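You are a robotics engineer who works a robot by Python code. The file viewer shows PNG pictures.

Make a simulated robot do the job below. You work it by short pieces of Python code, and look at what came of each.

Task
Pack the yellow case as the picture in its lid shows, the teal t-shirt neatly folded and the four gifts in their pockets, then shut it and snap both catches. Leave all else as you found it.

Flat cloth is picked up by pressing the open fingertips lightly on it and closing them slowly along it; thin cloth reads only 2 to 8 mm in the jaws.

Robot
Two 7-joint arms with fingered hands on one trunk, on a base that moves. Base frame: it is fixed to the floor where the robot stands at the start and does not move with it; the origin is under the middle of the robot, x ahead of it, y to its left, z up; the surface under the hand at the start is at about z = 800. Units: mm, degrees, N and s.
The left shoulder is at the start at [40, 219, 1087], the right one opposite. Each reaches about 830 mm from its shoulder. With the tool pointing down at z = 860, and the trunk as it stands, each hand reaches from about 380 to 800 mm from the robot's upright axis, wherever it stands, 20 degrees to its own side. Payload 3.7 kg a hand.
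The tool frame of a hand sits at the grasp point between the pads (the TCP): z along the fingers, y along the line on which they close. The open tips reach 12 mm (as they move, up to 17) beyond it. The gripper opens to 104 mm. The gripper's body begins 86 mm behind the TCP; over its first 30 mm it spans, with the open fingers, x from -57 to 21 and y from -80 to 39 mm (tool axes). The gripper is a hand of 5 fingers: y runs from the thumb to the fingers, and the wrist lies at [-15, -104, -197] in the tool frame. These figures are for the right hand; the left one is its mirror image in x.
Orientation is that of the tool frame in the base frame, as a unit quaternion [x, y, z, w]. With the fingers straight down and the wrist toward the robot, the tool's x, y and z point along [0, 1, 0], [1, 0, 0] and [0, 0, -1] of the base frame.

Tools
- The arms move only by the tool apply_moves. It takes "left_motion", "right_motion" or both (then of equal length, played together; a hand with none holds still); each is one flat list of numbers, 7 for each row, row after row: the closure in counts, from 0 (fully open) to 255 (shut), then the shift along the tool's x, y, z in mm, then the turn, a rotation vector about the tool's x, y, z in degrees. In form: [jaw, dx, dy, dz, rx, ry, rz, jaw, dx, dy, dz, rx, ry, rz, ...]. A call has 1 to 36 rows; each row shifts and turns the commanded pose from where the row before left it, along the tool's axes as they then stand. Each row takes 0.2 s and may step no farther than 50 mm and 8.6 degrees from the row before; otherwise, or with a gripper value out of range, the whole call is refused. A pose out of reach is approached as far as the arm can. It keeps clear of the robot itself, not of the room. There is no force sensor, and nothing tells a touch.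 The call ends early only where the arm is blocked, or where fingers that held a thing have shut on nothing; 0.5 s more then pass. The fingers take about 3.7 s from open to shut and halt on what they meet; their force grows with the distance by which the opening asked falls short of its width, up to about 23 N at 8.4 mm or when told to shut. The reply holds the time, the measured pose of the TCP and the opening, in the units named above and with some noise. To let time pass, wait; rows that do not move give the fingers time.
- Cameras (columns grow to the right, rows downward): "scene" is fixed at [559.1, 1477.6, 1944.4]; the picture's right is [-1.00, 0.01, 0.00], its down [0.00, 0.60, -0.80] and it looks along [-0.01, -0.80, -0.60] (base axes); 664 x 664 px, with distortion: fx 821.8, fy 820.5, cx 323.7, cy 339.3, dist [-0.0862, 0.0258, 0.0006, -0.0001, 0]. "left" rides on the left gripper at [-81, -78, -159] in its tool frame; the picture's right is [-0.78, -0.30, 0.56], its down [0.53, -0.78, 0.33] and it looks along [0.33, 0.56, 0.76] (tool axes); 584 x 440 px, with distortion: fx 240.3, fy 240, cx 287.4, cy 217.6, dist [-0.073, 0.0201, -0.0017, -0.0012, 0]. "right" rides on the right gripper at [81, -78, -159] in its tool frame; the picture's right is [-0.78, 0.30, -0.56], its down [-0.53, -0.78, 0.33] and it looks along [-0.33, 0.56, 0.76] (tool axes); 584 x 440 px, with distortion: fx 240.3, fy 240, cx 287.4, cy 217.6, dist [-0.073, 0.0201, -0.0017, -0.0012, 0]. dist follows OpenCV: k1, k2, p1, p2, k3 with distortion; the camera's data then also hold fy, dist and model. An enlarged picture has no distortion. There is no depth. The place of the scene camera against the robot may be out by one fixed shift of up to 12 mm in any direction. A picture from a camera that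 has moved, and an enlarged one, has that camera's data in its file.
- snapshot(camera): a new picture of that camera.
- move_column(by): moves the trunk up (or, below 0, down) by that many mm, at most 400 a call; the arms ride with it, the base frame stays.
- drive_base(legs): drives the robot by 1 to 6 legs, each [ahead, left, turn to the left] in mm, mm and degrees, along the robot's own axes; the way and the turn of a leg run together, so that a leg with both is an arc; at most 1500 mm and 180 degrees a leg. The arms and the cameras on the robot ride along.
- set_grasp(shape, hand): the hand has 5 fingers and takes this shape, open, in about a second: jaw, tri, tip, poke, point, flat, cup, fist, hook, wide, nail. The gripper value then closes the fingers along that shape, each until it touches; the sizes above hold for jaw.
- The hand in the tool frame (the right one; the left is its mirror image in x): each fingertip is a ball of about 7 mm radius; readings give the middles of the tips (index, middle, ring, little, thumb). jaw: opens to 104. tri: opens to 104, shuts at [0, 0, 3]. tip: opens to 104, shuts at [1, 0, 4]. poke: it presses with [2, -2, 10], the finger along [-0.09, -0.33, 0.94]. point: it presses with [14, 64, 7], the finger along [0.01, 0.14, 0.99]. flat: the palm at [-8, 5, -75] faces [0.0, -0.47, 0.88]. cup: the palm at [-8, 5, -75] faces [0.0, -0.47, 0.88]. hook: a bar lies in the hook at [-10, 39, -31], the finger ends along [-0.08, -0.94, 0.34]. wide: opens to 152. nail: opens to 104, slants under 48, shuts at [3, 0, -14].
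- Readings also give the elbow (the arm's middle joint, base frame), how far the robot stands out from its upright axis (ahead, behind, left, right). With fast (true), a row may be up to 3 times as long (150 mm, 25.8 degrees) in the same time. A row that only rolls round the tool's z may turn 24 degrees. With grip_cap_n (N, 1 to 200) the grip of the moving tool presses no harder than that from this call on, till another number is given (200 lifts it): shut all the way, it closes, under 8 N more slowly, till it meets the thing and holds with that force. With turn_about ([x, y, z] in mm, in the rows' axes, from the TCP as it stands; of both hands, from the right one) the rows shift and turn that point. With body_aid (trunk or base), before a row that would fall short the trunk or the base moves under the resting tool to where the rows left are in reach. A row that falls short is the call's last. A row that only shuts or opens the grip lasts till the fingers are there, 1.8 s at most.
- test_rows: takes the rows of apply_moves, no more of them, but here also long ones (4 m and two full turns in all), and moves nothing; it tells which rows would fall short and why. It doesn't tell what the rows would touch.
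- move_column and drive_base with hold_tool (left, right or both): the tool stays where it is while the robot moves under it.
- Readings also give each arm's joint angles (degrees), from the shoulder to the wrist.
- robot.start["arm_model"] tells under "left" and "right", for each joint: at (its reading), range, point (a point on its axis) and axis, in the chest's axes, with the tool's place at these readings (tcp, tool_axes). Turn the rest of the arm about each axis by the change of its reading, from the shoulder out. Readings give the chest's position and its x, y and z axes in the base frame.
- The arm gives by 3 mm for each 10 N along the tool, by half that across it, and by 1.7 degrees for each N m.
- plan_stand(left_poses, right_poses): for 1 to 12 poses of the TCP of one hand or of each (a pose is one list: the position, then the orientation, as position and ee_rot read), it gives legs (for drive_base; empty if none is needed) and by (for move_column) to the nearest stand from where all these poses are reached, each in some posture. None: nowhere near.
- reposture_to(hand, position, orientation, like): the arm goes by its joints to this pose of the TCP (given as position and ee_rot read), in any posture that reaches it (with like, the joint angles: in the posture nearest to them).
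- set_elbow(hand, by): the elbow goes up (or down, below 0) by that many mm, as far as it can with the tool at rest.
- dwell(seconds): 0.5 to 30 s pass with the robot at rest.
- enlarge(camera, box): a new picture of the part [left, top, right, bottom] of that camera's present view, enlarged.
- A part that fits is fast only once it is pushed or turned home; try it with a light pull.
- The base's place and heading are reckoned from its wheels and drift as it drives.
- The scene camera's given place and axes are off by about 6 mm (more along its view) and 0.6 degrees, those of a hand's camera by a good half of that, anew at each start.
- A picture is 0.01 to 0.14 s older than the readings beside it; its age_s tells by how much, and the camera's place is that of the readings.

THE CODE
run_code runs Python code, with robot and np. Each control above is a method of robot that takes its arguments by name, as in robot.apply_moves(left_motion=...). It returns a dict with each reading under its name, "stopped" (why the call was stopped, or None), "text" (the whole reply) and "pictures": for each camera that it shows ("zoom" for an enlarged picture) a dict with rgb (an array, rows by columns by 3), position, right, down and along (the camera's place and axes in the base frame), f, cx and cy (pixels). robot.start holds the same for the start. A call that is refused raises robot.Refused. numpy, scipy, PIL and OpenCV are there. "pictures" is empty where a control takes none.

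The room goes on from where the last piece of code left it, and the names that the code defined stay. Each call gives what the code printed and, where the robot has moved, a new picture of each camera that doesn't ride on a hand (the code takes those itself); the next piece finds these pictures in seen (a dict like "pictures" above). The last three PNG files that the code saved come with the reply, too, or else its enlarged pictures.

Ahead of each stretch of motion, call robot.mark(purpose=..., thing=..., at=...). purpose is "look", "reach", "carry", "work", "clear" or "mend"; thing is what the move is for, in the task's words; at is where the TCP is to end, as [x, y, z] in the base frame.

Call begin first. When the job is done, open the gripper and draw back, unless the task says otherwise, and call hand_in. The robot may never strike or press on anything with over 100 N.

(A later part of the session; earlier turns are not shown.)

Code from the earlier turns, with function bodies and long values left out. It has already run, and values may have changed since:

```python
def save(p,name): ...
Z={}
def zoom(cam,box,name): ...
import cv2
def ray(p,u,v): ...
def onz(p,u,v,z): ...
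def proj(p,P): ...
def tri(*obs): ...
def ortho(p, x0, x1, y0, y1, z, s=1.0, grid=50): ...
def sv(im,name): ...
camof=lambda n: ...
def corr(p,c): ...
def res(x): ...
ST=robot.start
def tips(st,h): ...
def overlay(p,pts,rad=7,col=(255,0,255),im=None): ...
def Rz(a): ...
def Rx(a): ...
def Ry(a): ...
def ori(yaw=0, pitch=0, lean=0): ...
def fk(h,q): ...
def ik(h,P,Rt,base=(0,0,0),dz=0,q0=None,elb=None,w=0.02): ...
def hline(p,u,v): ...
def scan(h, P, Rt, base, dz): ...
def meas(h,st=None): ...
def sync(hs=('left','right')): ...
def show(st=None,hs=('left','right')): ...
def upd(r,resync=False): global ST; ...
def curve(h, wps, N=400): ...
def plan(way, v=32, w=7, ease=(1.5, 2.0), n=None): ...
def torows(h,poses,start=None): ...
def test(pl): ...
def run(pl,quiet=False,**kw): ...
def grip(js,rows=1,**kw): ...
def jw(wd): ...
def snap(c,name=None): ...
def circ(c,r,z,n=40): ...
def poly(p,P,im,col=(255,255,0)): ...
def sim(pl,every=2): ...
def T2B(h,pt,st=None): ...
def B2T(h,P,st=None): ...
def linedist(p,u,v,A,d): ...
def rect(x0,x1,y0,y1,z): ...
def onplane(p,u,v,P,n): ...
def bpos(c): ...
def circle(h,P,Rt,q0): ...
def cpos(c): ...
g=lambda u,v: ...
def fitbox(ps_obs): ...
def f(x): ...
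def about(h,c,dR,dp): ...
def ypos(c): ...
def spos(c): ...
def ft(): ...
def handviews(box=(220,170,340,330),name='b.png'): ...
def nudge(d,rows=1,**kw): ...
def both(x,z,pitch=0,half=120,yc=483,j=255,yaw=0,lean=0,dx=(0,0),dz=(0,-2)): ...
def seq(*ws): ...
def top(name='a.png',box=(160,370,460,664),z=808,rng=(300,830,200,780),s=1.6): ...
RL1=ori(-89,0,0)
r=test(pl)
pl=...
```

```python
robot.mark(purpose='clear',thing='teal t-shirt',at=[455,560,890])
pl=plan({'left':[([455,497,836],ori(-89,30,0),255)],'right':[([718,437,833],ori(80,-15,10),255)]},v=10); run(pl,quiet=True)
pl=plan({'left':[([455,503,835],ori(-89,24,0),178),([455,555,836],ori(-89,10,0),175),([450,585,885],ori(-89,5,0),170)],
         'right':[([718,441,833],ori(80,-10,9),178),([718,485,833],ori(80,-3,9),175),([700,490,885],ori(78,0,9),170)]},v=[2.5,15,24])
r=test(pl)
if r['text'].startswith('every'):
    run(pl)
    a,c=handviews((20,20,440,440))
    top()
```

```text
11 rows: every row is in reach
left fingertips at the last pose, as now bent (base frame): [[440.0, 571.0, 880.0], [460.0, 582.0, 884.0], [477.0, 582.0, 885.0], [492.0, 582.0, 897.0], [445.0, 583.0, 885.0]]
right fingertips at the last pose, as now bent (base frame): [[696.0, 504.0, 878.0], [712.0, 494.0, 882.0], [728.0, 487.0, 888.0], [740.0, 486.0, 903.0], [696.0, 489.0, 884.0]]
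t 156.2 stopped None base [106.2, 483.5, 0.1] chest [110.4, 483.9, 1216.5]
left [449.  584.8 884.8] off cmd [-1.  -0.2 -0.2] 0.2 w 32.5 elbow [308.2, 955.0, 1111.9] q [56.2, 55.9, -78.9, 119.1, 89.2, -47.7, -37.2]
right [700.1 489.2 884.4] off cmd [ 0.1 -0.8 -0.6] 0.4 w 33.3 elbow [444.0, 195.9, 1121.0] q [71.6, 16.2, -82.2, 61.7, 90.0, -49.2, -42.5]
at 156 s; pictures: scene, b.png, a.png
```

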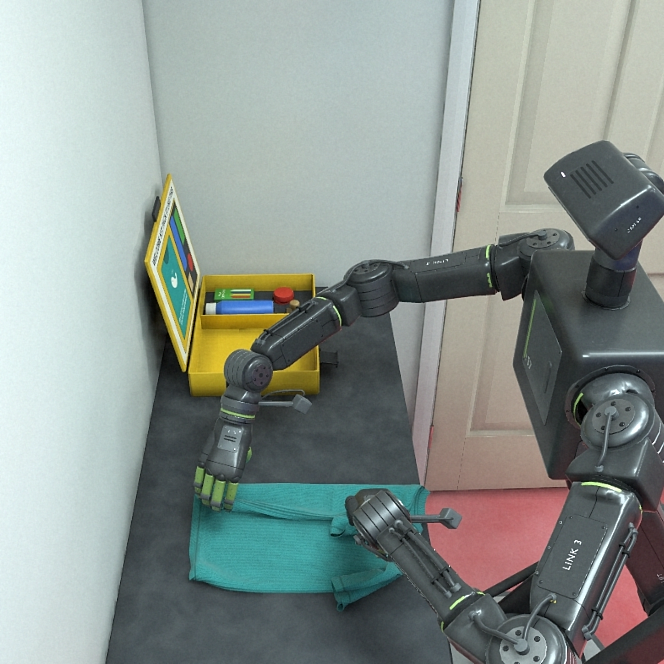

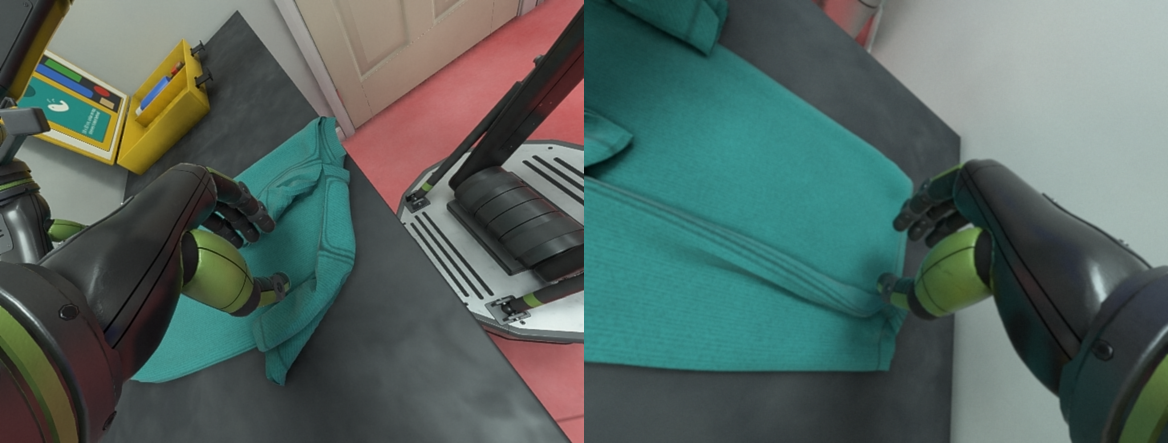

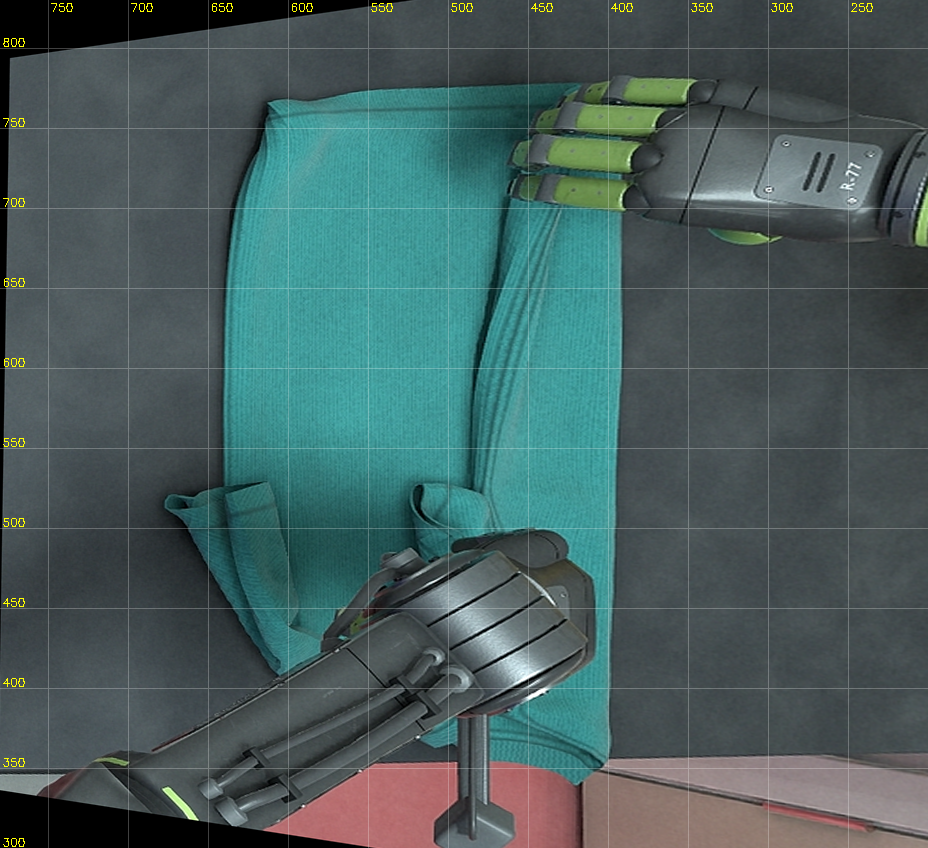

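```python
a=robot.enlarge(camera='left',box=[240,110,420,400])['pictures']['zoom']; Z['zl_31']=a
sv(cv2.resize(np.array(a['rgb'])[:,130:450],None,fx=2,fy=2,interpolation=cv2.INTER_CUBIC),'b.png')
sv(ortho(a,330,560,370,700,815,3,20),'a.png')
c=robot.enlarge(camera='right',box=[170,220,330,380])['pictures']['zoom']; save(c,'c.png')
```

```text
at 156 s; pictures: b.png, a.png, c.png
```

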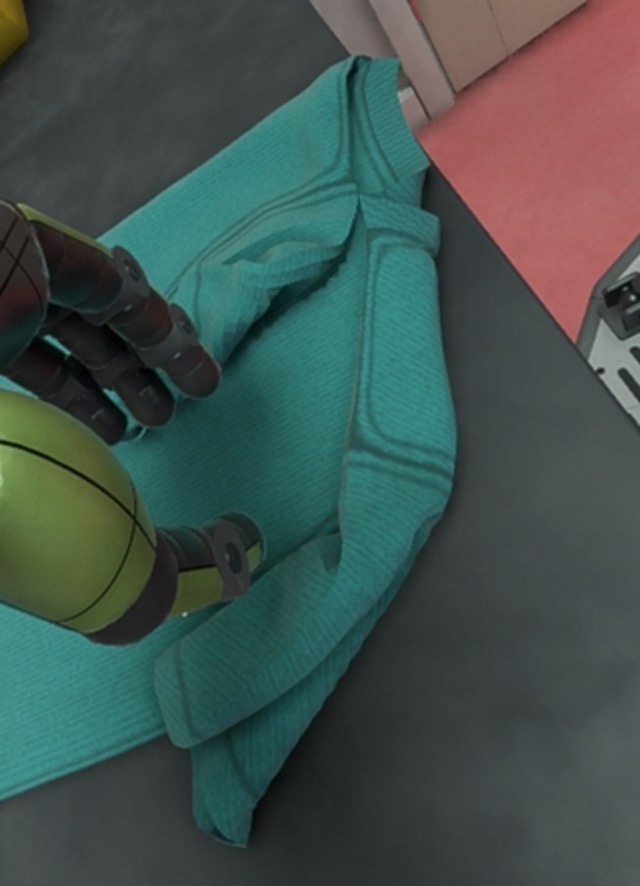

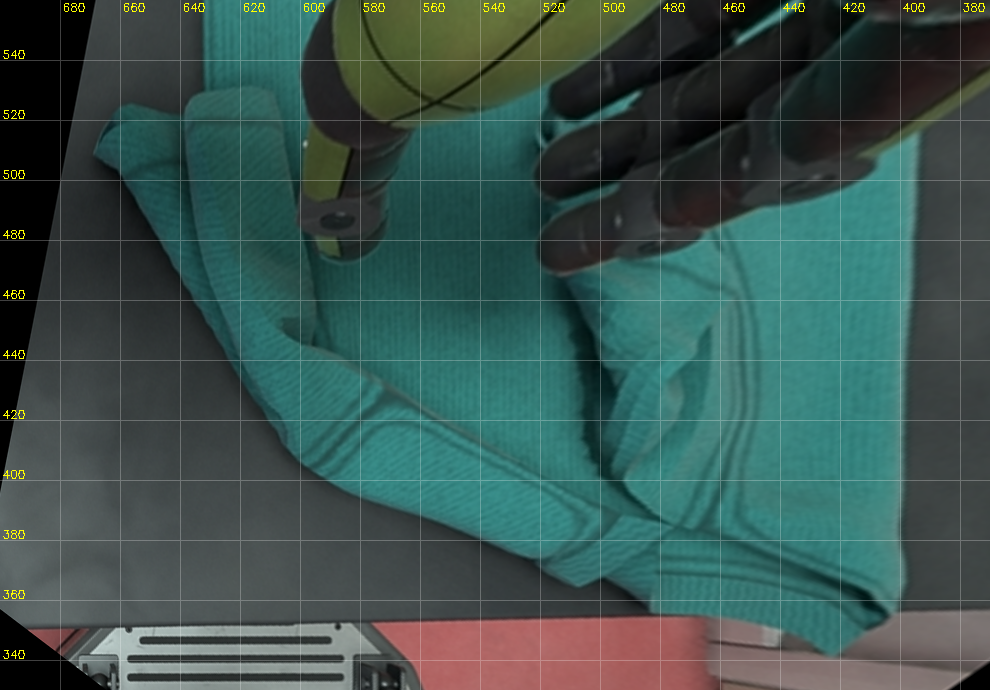

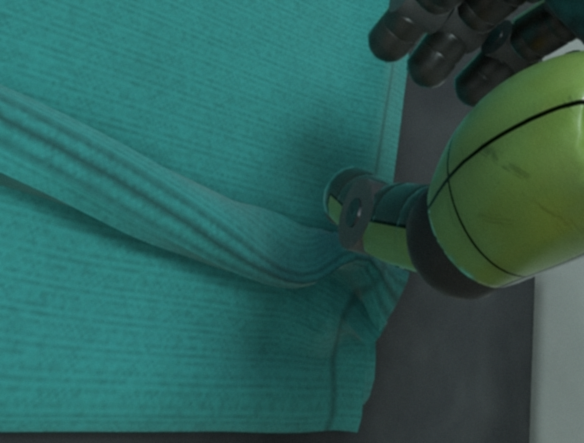

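```python
robot.mark(purpose='reach',thing='teal t-shirt',at=[455,440,870])
RL2=ori(-74,1.2,-9); RR2=ori(90,0,0)
pl=plan({'left':[([585,630,890],ori(-82,2,-4),165),([719,603,852],RL2,160)],
         'right':[([580,435,890],ori(85,0,4),170),([452,430,868],RR2,170)]},v=36)
r=test(pl)
if r['text'].startswith('every'):
    run(pl)
    a,c=handviews((60,60,400,420))
    p=zoom('scene',[310,470,440,620],'zs32')
    sv(np.hstack([ortho(a,620,800,520,680,808,3,20),ortho(c,340,550,380,700,815,2.57,20)[:540]]),'a.png')
```

```text
10 rows: every row is in reach
left fingertips at the last pose, as now bent (base frame): [[720.0, 578.0, 847.0], [736.0, 583.0, 850.0], [751.0, 586.0, 856.0], [764.0, 590.0, 871.0], [712.0, 627.0, 848.0]]
right fingertips at the last pose, as now bent (base frame): [[446.0, 454.0, 863.0], [463.0, 454.0, 863.0], [480.0, 455.0, 866.0], [494.0, 456.0, 879.0], [452.0, 405.0, 864.0]]
t 159.3 stopped None base [106.2, 483.5, 0.1] chest [110.7, 482.7, 1217.4]
left [718.  603.5 850.9] off cmd [-1.   0.5 -1.1] 0.2 w 38.0 elbow [409.9, 831.0, 1097.9] q [64.6, 27.1, -74.1, 58.6, 95.6, -50.3, -58.8]
right [452.  428.5 868.4] off cmd [ 0.  -1.5  0.4] 0.3 w 33.3 elbow [358.9, 52.9, 1108.0] q [62.2, 45.5, -87.2, 116.6, 78.9, -48.6, -23.9]
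at 159 s; pictures: scene, b.png, zs32.png, a.png
```

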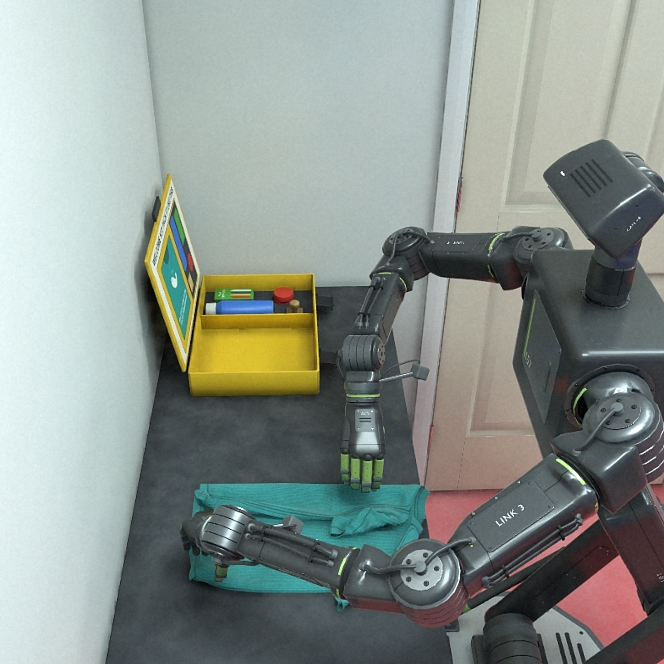

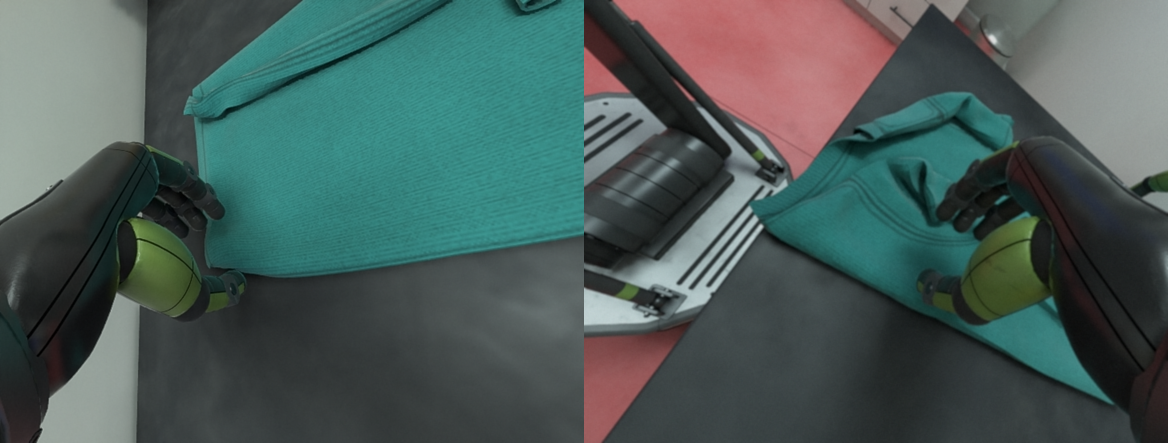

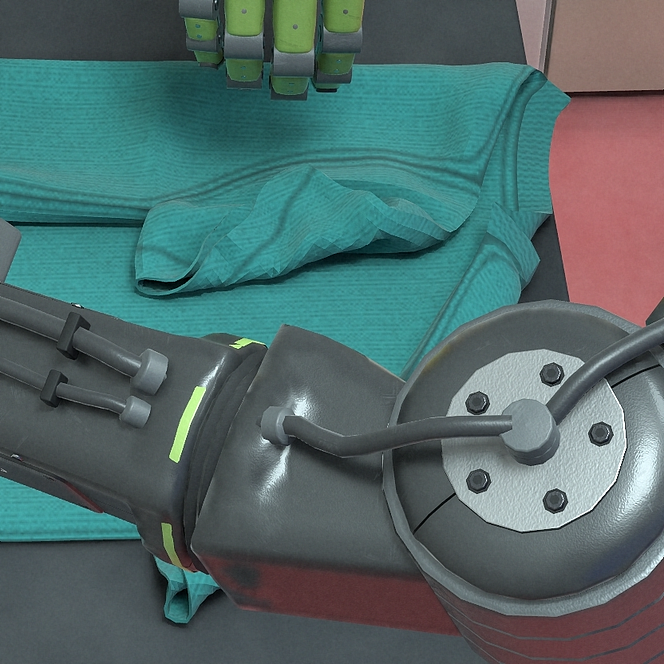

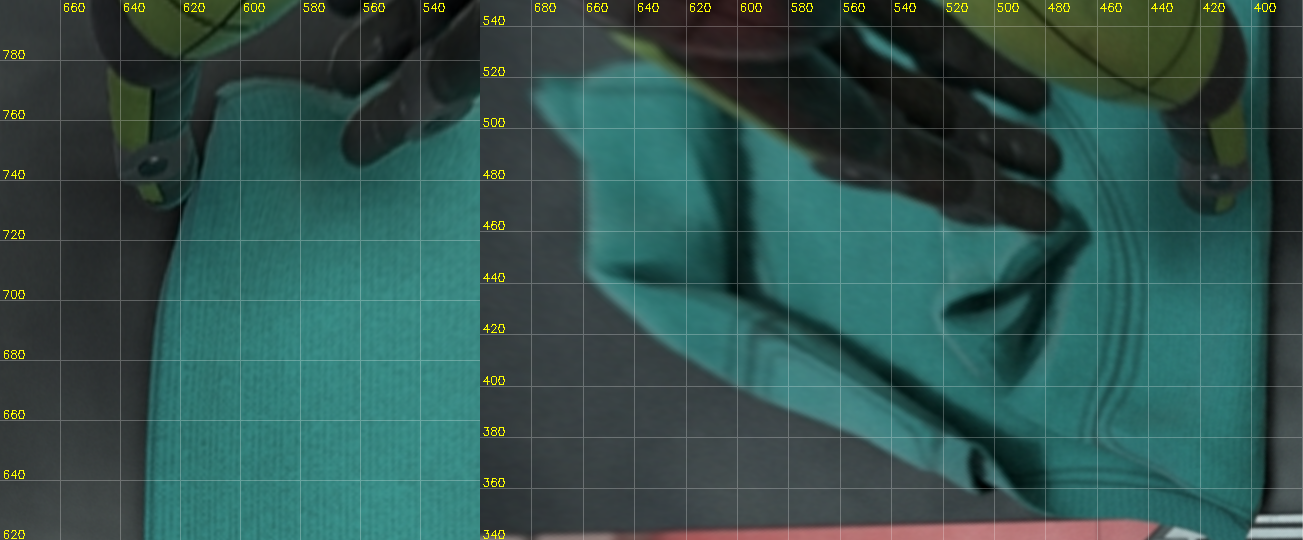

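```python
robot.mark(purpose='work',thing='teal t-shirt',at=[447,540,827])
pl=plan({'right':[([448,424,835],RR2,175),([447,445,826],RR2,180),([447,535,825],RR2,180),([490,590,868],RR2,150),([503,626,868],RR2,143)]},v=[16,12,18,22,18])
r=test(pl)
if r['text'].startswith('every'):
    run(pl)
    a,c=handviews((60,60,400,420))
    p=zoom('scene',[310,470,440,620],'zs32')
    sv(ortho(c,340,560,480,740,820,3,20),'a.png')
```

```text
17 rows: every row is in reach
right fingertips at the last pose, as now bent (base frame): [[497.0, 650.0, 864.0], [514.0, 650.0, 864.0], [531.0, 651.0, 867.0], [545.0, 651.0, 880.0], [503.0, 601.0, 865.0]]
t 163.1 stopped None base [106.2, 483.5, 0.1] chest [110.9, 484.0, 1216.9]
right [503.  625.9 867.7] off cmd [ 0.  -0.1 -0.3] 0.2 w 44.1 elbow [436.0, 237.9, 1083.8] q [64.9, 8.5, -86.3, 86.5, 74.4, -52.1, -15.6]
at 163 s; pictures: scene, b.png, zs32.png, a.png
```

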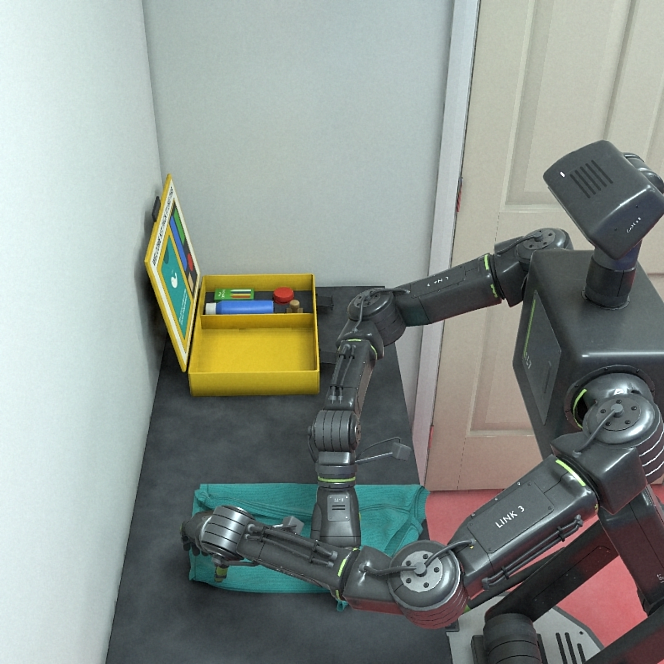

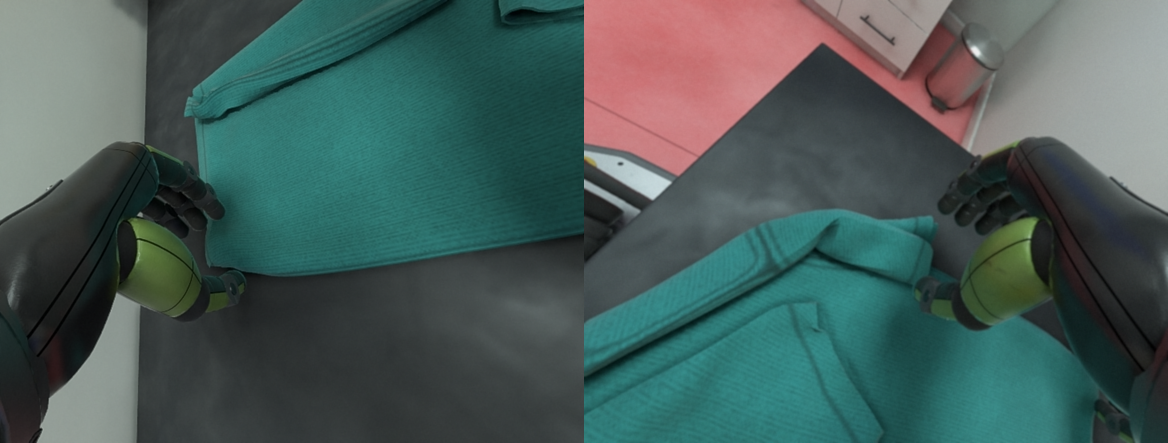

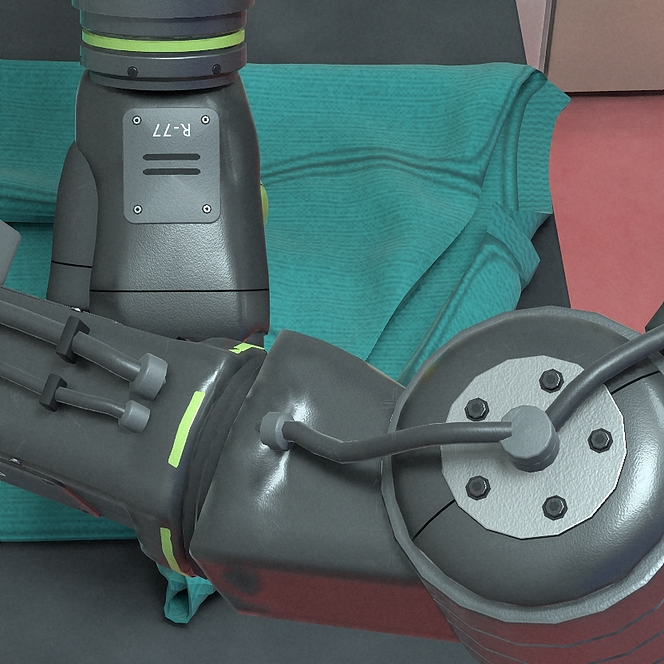

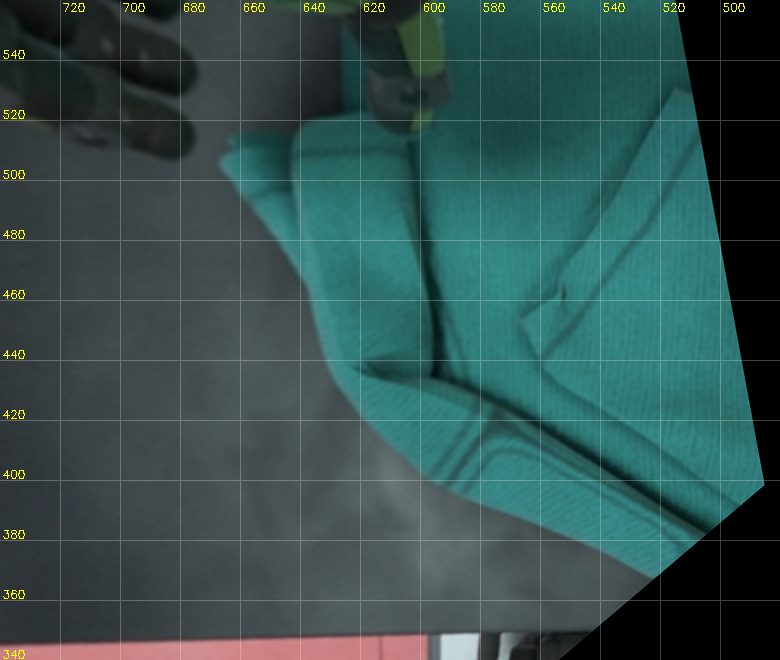

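```python
robot.mark(purpose='reach',thing='teal t-shirt',at=[503,624,823])
run(plan({'right':[([503,624,823],RR2,143)]},v=14))
a,c=handviews(name='c.png')
grip({'right':255},rows=5); ft()
a,c=handviews((150,120,380,380))
```

```text
t 164.6 stopped None base [106.2, 483.5, 0.1] chest [110.8, 484.0, 1216.9]
right [503.2 623.2 822.3] off cmd [ 0.2 -0.8 -0.7] 0.3 w 44.1 elbow [424.1, 240.9, 1062.0] q [60.4, 7.9, -87.9, 81.9, 72.9, -48.4, -19.9]
t 166.5 stopped None base [106.2, 483.5, 0.1] chest [110.9, 484.0, 1216.9]
right [503.1 623.4 822.6] off cmd [ 0.1 -0.6 -0.4] 0.3 w 11.3 elbow [425.0, 240.9, 1062.2] q [60.4, 7.9, -87.9, 82.0, 72.9, -48.4, -19.9]
left [[-6.4, 26.4, 3.9], [10.6, 27.1, 3.4], [26.7, 26.7, -0.7], [44.0, 29.6, -12.2], [0.0, -26.6, 3.5]]
right [[5.2, 13.1, 4.6], [-11.8, 11.0, 3.0], [-27.9, 7.7, 1.5], [-42.9, 10.8, -12.6], [0.4, -1.7, -2.1]]
at 167 s; pictures: scene, c.png, b.png
```

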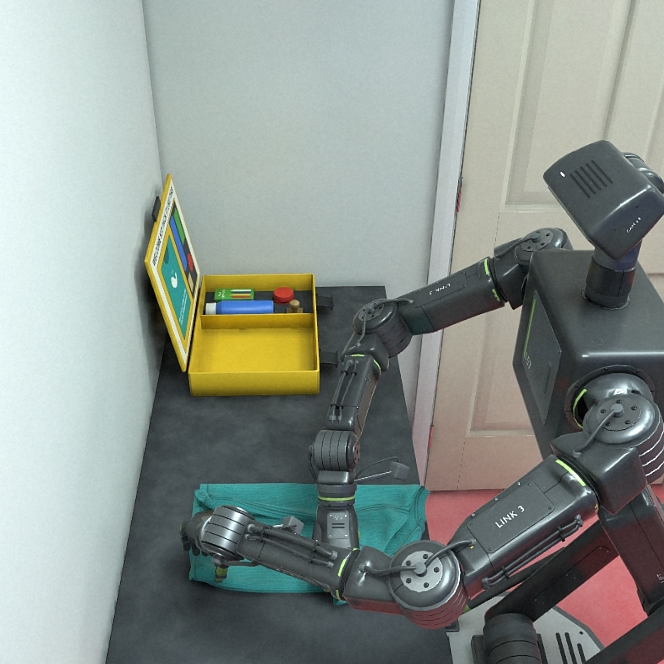

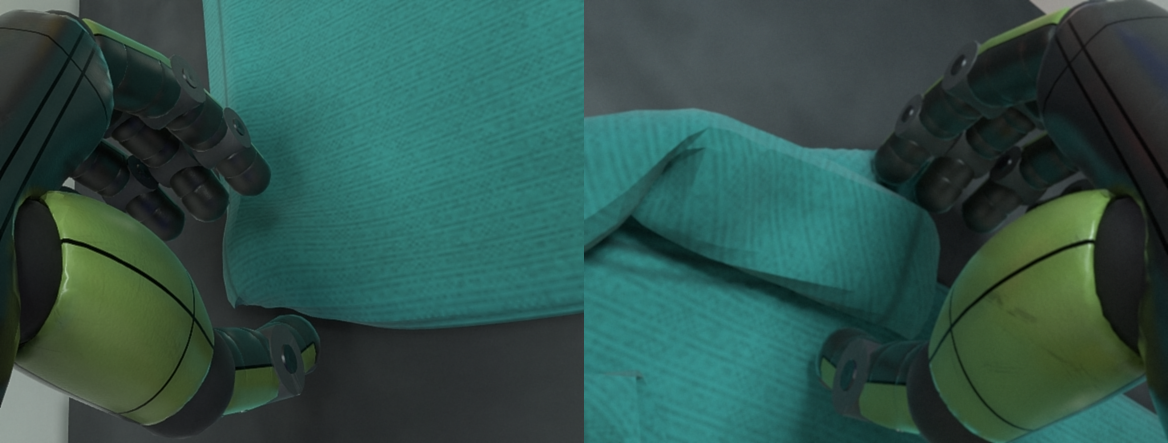

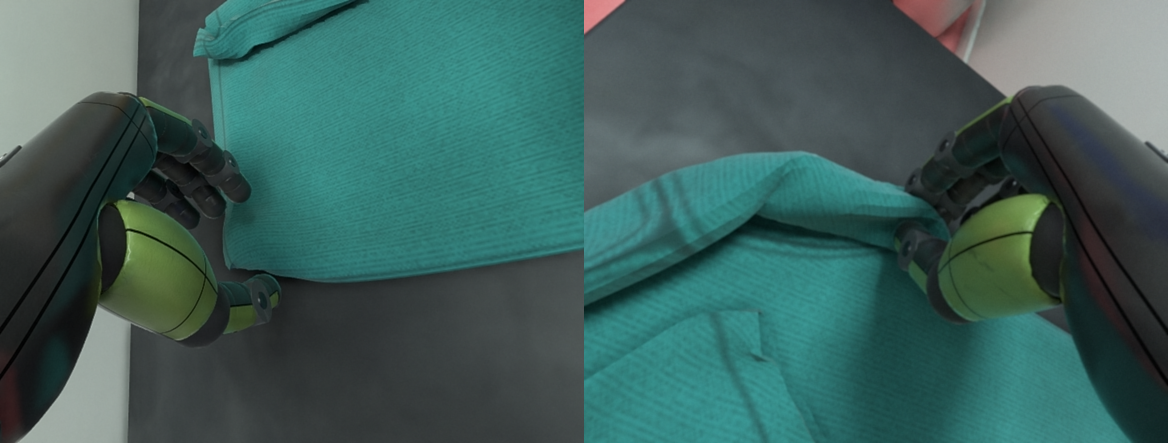

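```python
robot.mark(purpose='work',thing='teal t-shirt',at=[452,698,858])
pl=plan({'right':[([498,636,858],ori(92,-3,0),255),([452,696,862],ori(108,-10,0),255)]},v=15)
r=test(pl)
if r['text'].startswith('every'):
    run(pl); ft()
    c=snap('right','zr_33')
    sv(ortho(c,320,600,420,760,812,2.5,20),'a.png')
    p=zoom('scene',[300,480,460,640],'zs32')
```

```text
10 rows: every row is in reach
right fingertips at the last pose, as now bent (base frame): [[443.0, 704.0, 856.0], [459.0, 708.0, 857.0], [477.0, 710.0, 860.0], [489.0, 719.0, 872.0], [451.0, 695.0, 864.0]]
t 169.4 stopped None base [106.2, 483.5, 0.1] chest [110.8, 485.0, 1216.1]
right [451.8 695.5 861.3] off cmd [-0.2 -0.5 -0.7] 0.2 w 3.2 elbow [433.1, 345.0, 1100.1] q [67.7, -10.9, -90.5, 71.7, 79.9, -62.3, -27.6]
left [[-6.4, 26.4, 3.9], [10.6, 27.1, 3.4], [26.7, 26.7, -0.7], [44.0, 29.6, -12.2], [0.0, -26.6, 3.5]]
right [[7.0, 12.2, 5.2], [-10.5, 9.0, 3.5], [-28.0, 4.3, 0.4], [-43.0, 6.1, -12.1], [1.7, 0.2, -1.2]]
at 170 s; pictures: scene, zr_33.png, a.png, zs32.png
```

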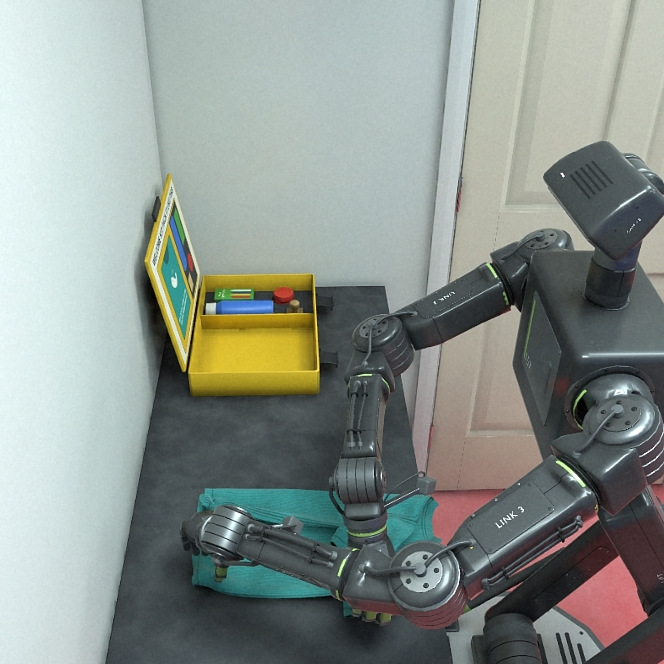

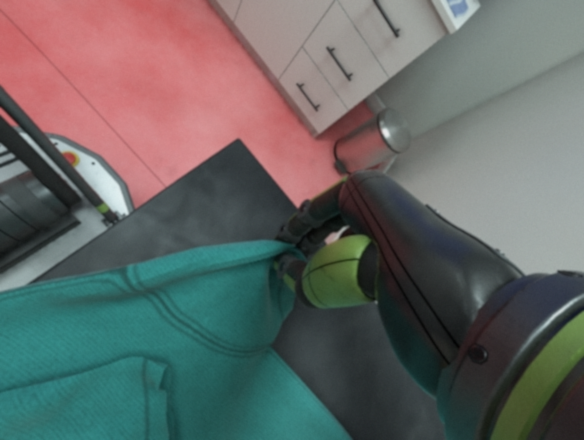

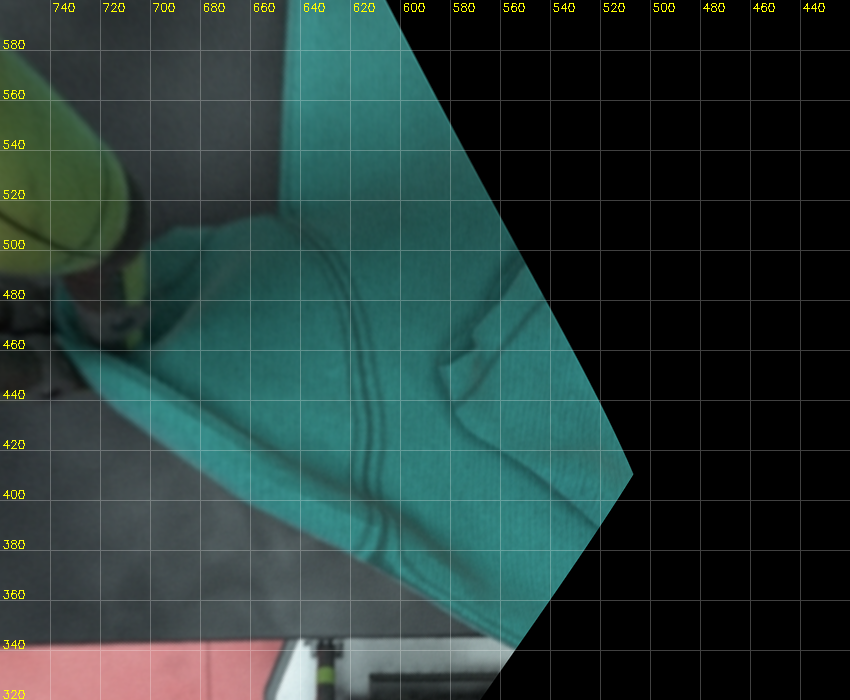

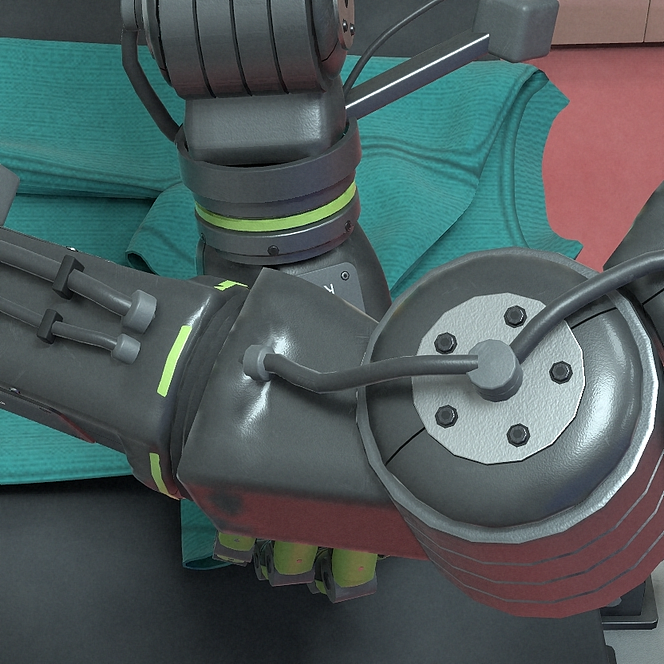

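```python
top()
a=robot.enlarge(camera='left',box=[200,40,584,360])['pictures']['zoom']; save(a,'b.png')
sv(ortho(a,520,800,380,690,810,2.5,20),'c.png')
```

```text
at 170 s; pictures: a.png, b.png, c.png
```

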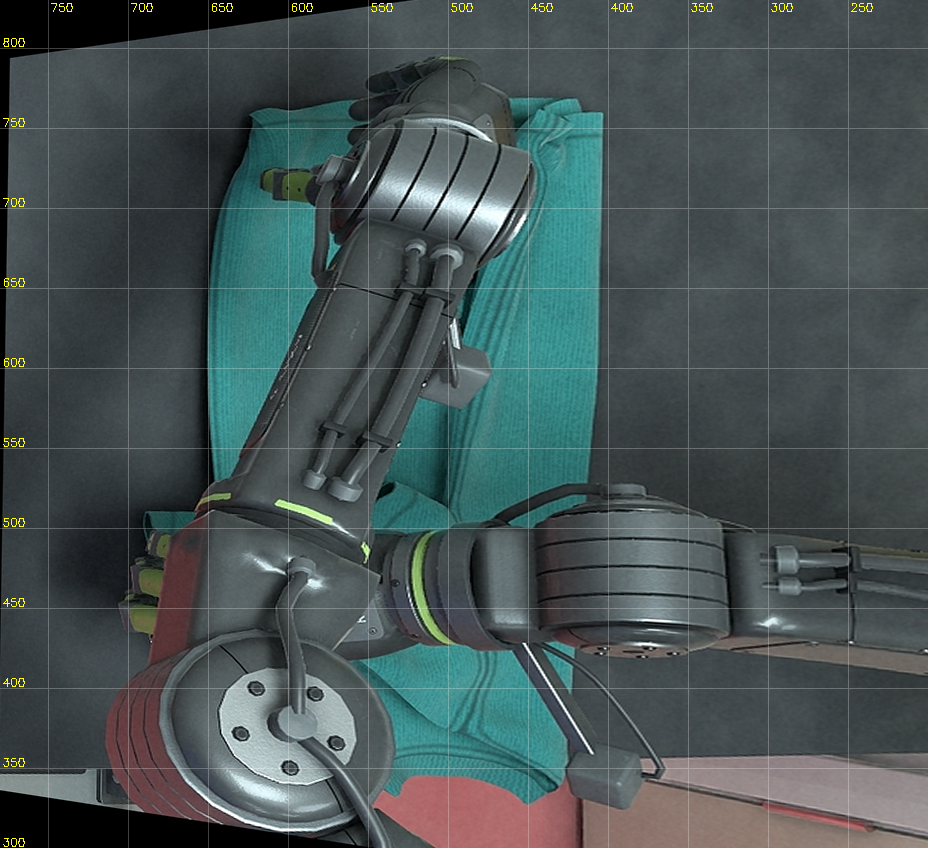

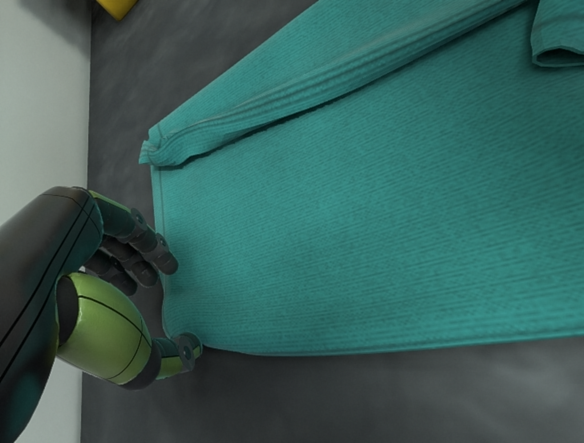

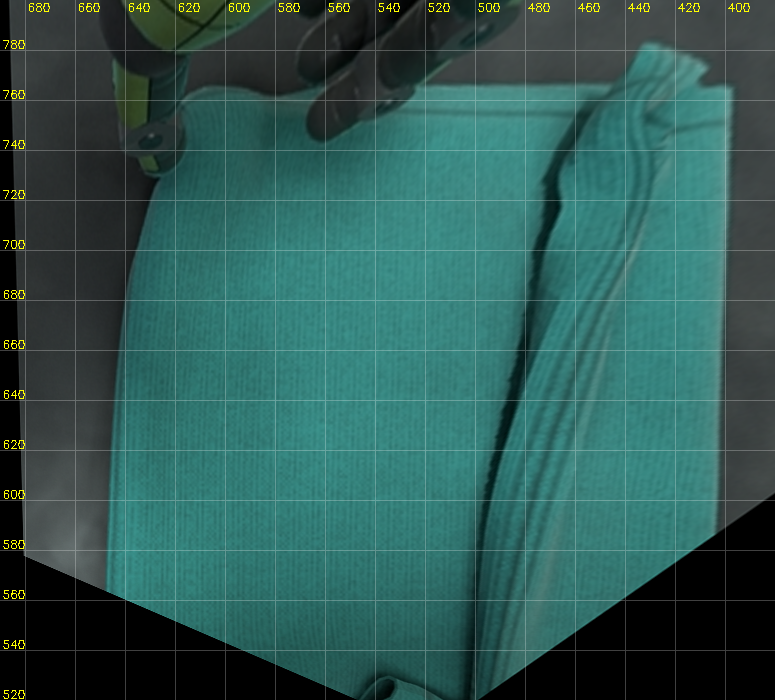

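```python
robot.mark(purpose='reach',thing='teal t-shirt',at=[708,611,815])
run(plan({'left':[([709,611,813.5],RL2,162)]},v=12,ease=(1,2.5))); print(tips(ST,'left'))
```

```text
t 171.3 stopped None base [106.2, 483.5, 0.1] chest [109.9, 484.6, 1216.2]
left [709.1 611.4 816. ] off cmd [0.1 0.4 2.5] 0.5 w 37.4 elbow [402.1, 830.9, 1079.0] q [60.7, 27.1, -73.1, 57.3, 95.5, -47.8, -62.3]
[[710.9 584.3 812. ]
 [727.5 589.3 814.7]
 [741.7 593.1 821.6]
 [757.1 595.  835.7]
 [702.3 637.  811.7]]
at 171 s; pictures: scene
```

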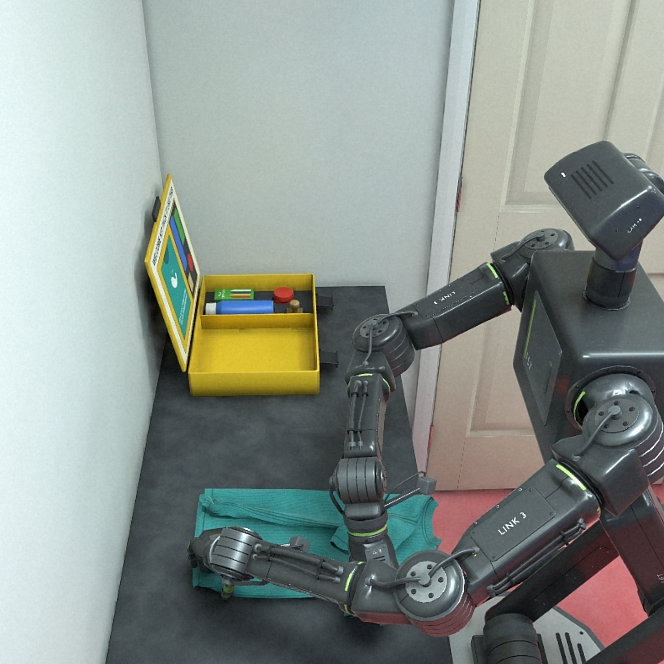

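```python
robot.mark(purpose='work',thing='teal t-shirt',at=[448,515,840])
grip({'left':255},rows=5); ft()
if ST['left_width']>7:
    pl=plan({'left':[([709,606,836],ori(-75,-3,-9),255),([709,586,853],ori(-78,-8,-10),255),([709,572,846],ori(-80,-13,-11),255),([709,566,838],ori(-80,-17,-11),255)],
         'right':[([450,662,892],ori(104,-5,0),255),([447,600,905],ori(98,6,0),255),([446,552,880],ori(93,18,0),255),([446,532,850],ori(92,25,0),255)]},v=[14,18,16,12])
    r=test(pl)
    if r['text'].startswith('every'):
        run(pl); ft()
        a,c=handviews((20,20,440,440))
        top()
        sv(np.hstack([ortho(a,320,800,380,680,812,1.5,20),ortho(c,320,800,380,680,812,1.5,20)]),'c.png')
```

```text
t 173.1 stopped None base [106.2, 483.5, 0.1] chest [110.1, 484.7, 1216.1]
left [708.9 611.7 815.7] off cmd [-0.1  0.7  2.2] 0.4 w 11.0 elbow [401.0, 831.0, 1079.0] q [60.7, 27.1, -73.2, 57.4, 95.4, -47.8, -62.2]
left [[-5.7, 12.9, 3.3], [11.2, 11.9, 3.3], [27.0, 9.4, 0.9], [43.1, 12.3, -12.0], [-1.4, -3.0, -1.7]]
right [[7.0, 12.2, 5.2], [-10.5, 9.0, 3.5], [-28.0, 4.3, 0.4], [-43.0, 6.1, -12.1], [1.7, 0.2, -1.2]]
15 rows: every row is in reach
left fingertips at the last pose, as now bent (base frame): [[705.0, 554.0, 829.0], [723.0, 557.0, 833.0], [737.0, 560.0, 838.0], [751.0, 557.0, 853.0], [706.0, 569.0, 838.0]]
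right fingertips at the last pose, as now bent (base frame): [[438.0, 544.0, 850.0], [457.0, 542.0, 850.0], [474.0, 536.0, 850.0], [489.0, 533.0, 863.0], [444.0, 531.0, 850.0]]
t 177.4 stopped None base [106.2, 483.5, 0.1] chest [110.6, 482.1, 1216.1]
left [708.6 565.4 837.1] off cmd [-0.4 -0.6 -0.9] 0.2 w 6.7 elbow [440.0, 769.0, 1118.1] q [71.2, 15.5, -85.5, 54.2, 83.0, -57.6, -48.9]
right [445.6 531.2 849.4] off cmd [-0.4 -0.8 -0.6] 0.1 w 3.2 elbow [342.0, 91.0, 1031.9] q [45.4, 36.6, -79.3, 105.6, 95.1, -30.9, -51.1]
left [[-5.7, 12.9, 4.1], [11.4, 11.4, 4.1], [28.5, 6.9, 0.5], [43.0, 6.9, -12.4], [-1.9, -3.7, 1.3]]
right [[7.0, 12.2, 5.2], [-10.5, 9.0, 3.5], [-27.8, 2.6, 1.1], [-43.0, 6.1, -12.1], [1.0, 0.2, -0.7]]
at 177 s; pictures: scene, b.png, a.png, c.png
```

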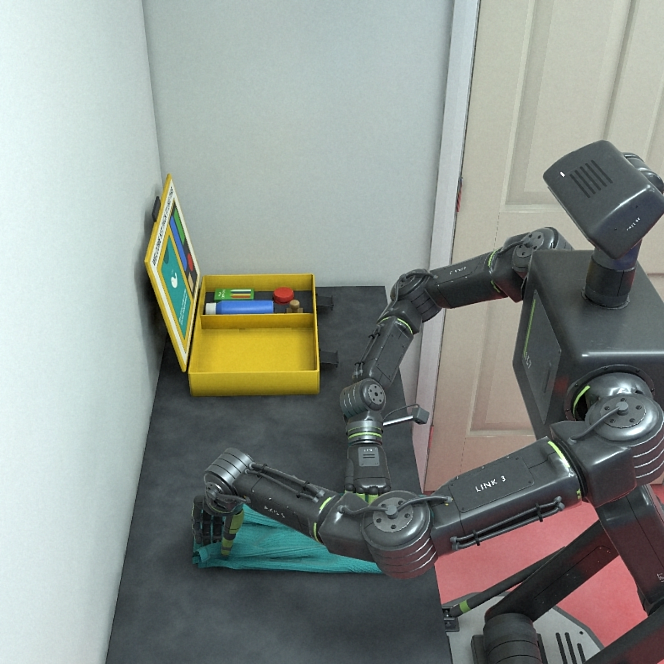

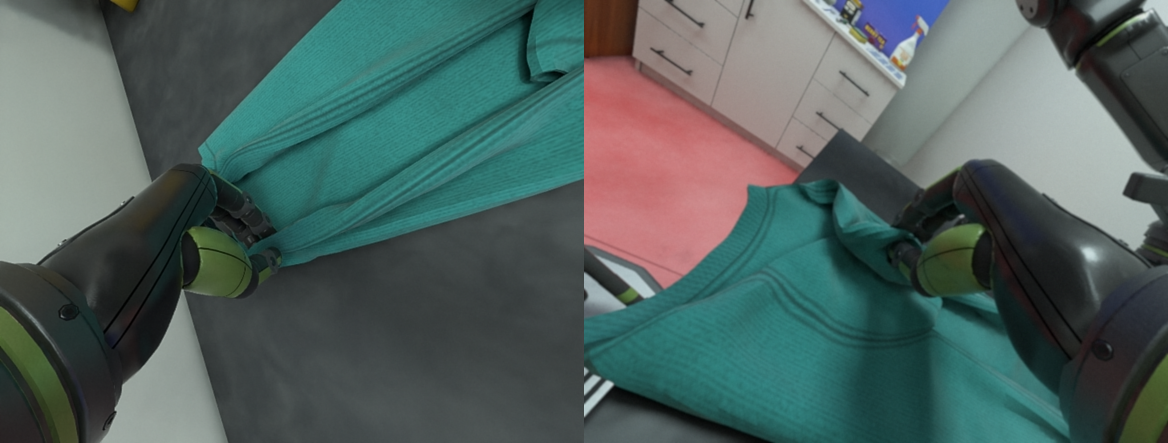

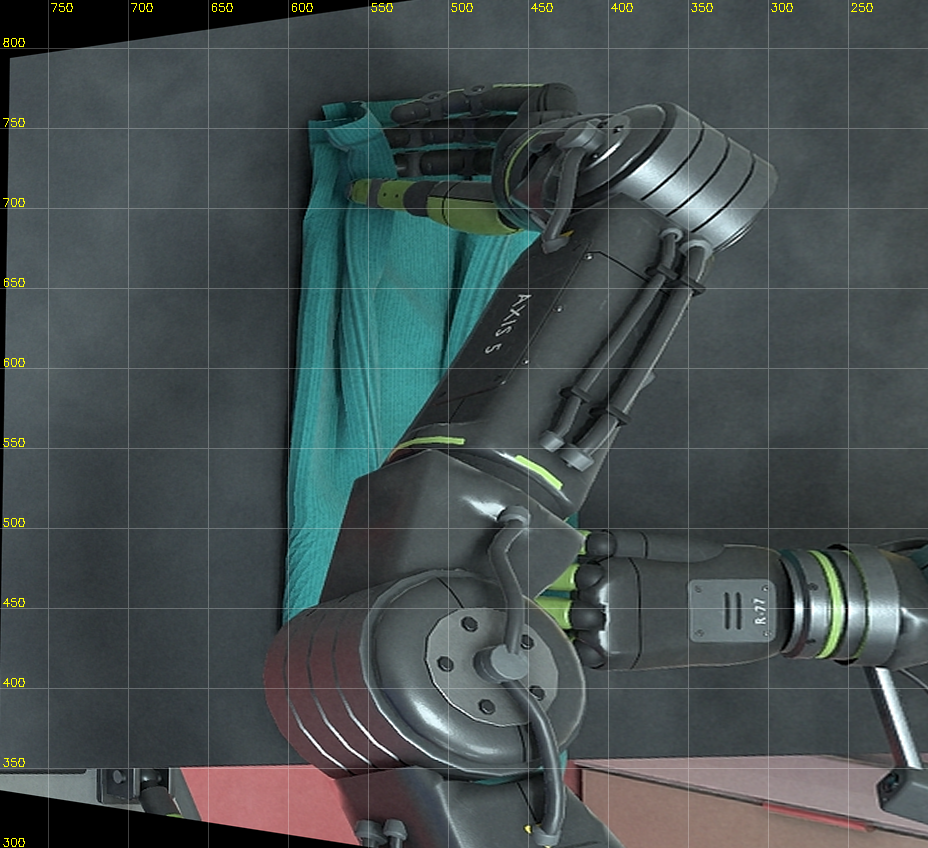

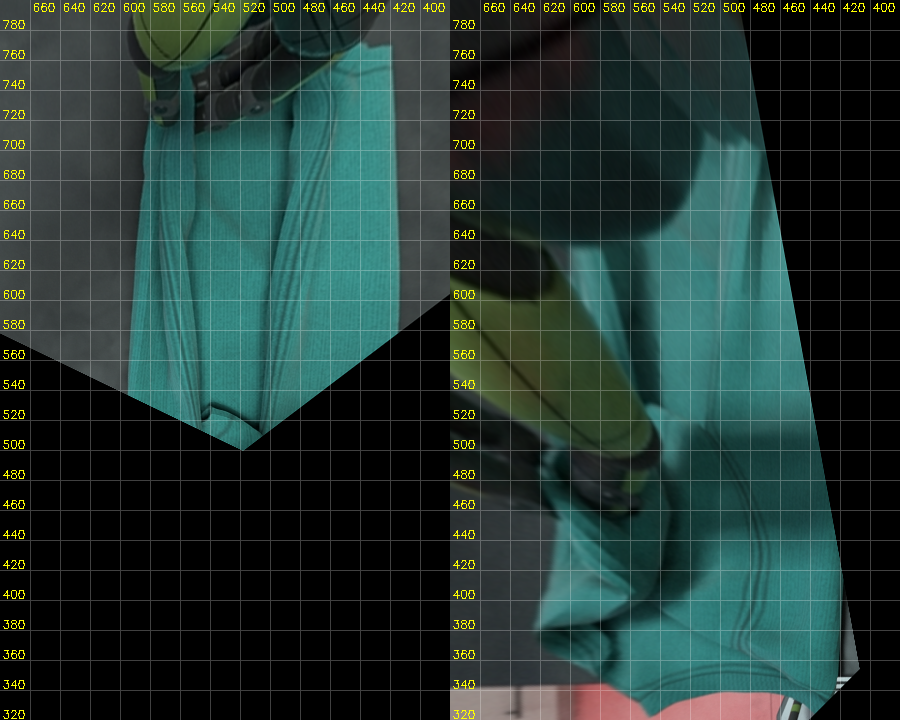

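```python
pl=plan({'left':[([709,575,831],ori(-80,-10,-9),255)],'right':[([447,524,840],ori(91,20,0),255)]},v=8); run(pl,quiet=True)
robot.mark(purpose='clear',thing='teal t-shirt',at=[455,440,885])
pl=plan({'left':[([709,574,829],ori(-80,-4,-8),180),([709,522,825],ori(-80,0,-6),178),([705,525,880],ori(-70,0,-3),170)],
         'right':[([447,520,838],ori(91,12,0),180),([450,438,830],ori(90,2,0),178),([470,415,885],ori(80,0,0),170)]},v=[2.5,15,24])
r=test(pl)
if r['text'].startswith('every'):
    run(pl)
    a,c=handviews((20,20,440,440))
    top()
    sv(np.hstack([ortho(a,320,800,380,680,812,1.5,20),ortho(c,320,800,380,680,812,1.5,20)]),'c.png')
```

```text
12 rows: every row is in reach
left fingertips at the last pose, as now bent (base frame): [[703.0, 512.0, 875.0], [719.0, 518.0, 876.0], [733.0, 529.0, 881.0], [747.0, 533.0, 894.0], [701.0, 528.0, 878.0]]
right fingertips at the last pose, as now bent (base frame): [[465.0, 427.0, 880.0], [482.0, 421.0, 881.0], [498.0, 412.0, 884.0], [513.0, 413.0, 897.0], [468.0, 416.0, 886.0]]
t 181.5 stopped None base [106.2, 483.5, 0.1] chest [110.5, 482.2, 1216.9]
left [704.4 525.  879.8] off cmd [-0.6  0.  -0.2] 0.2 w 32.2 elbow [432.0, 792.9, 1114.9] q [69.5, 19.9, -78.1, 60.5, 90.9, -52.2, -39.6]
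right [469.8 414.5 885.2] off cmd [-0.2 -0.5  0.2] 0.2 w 33.6 elbow [346.9, 40.9, 1108.9] q [60.5, 48.4, -82.2, 118.8, 73.6, -50.3, -12.6]
at 182 s; pictures: scene, b.png, a.png, c.png
```

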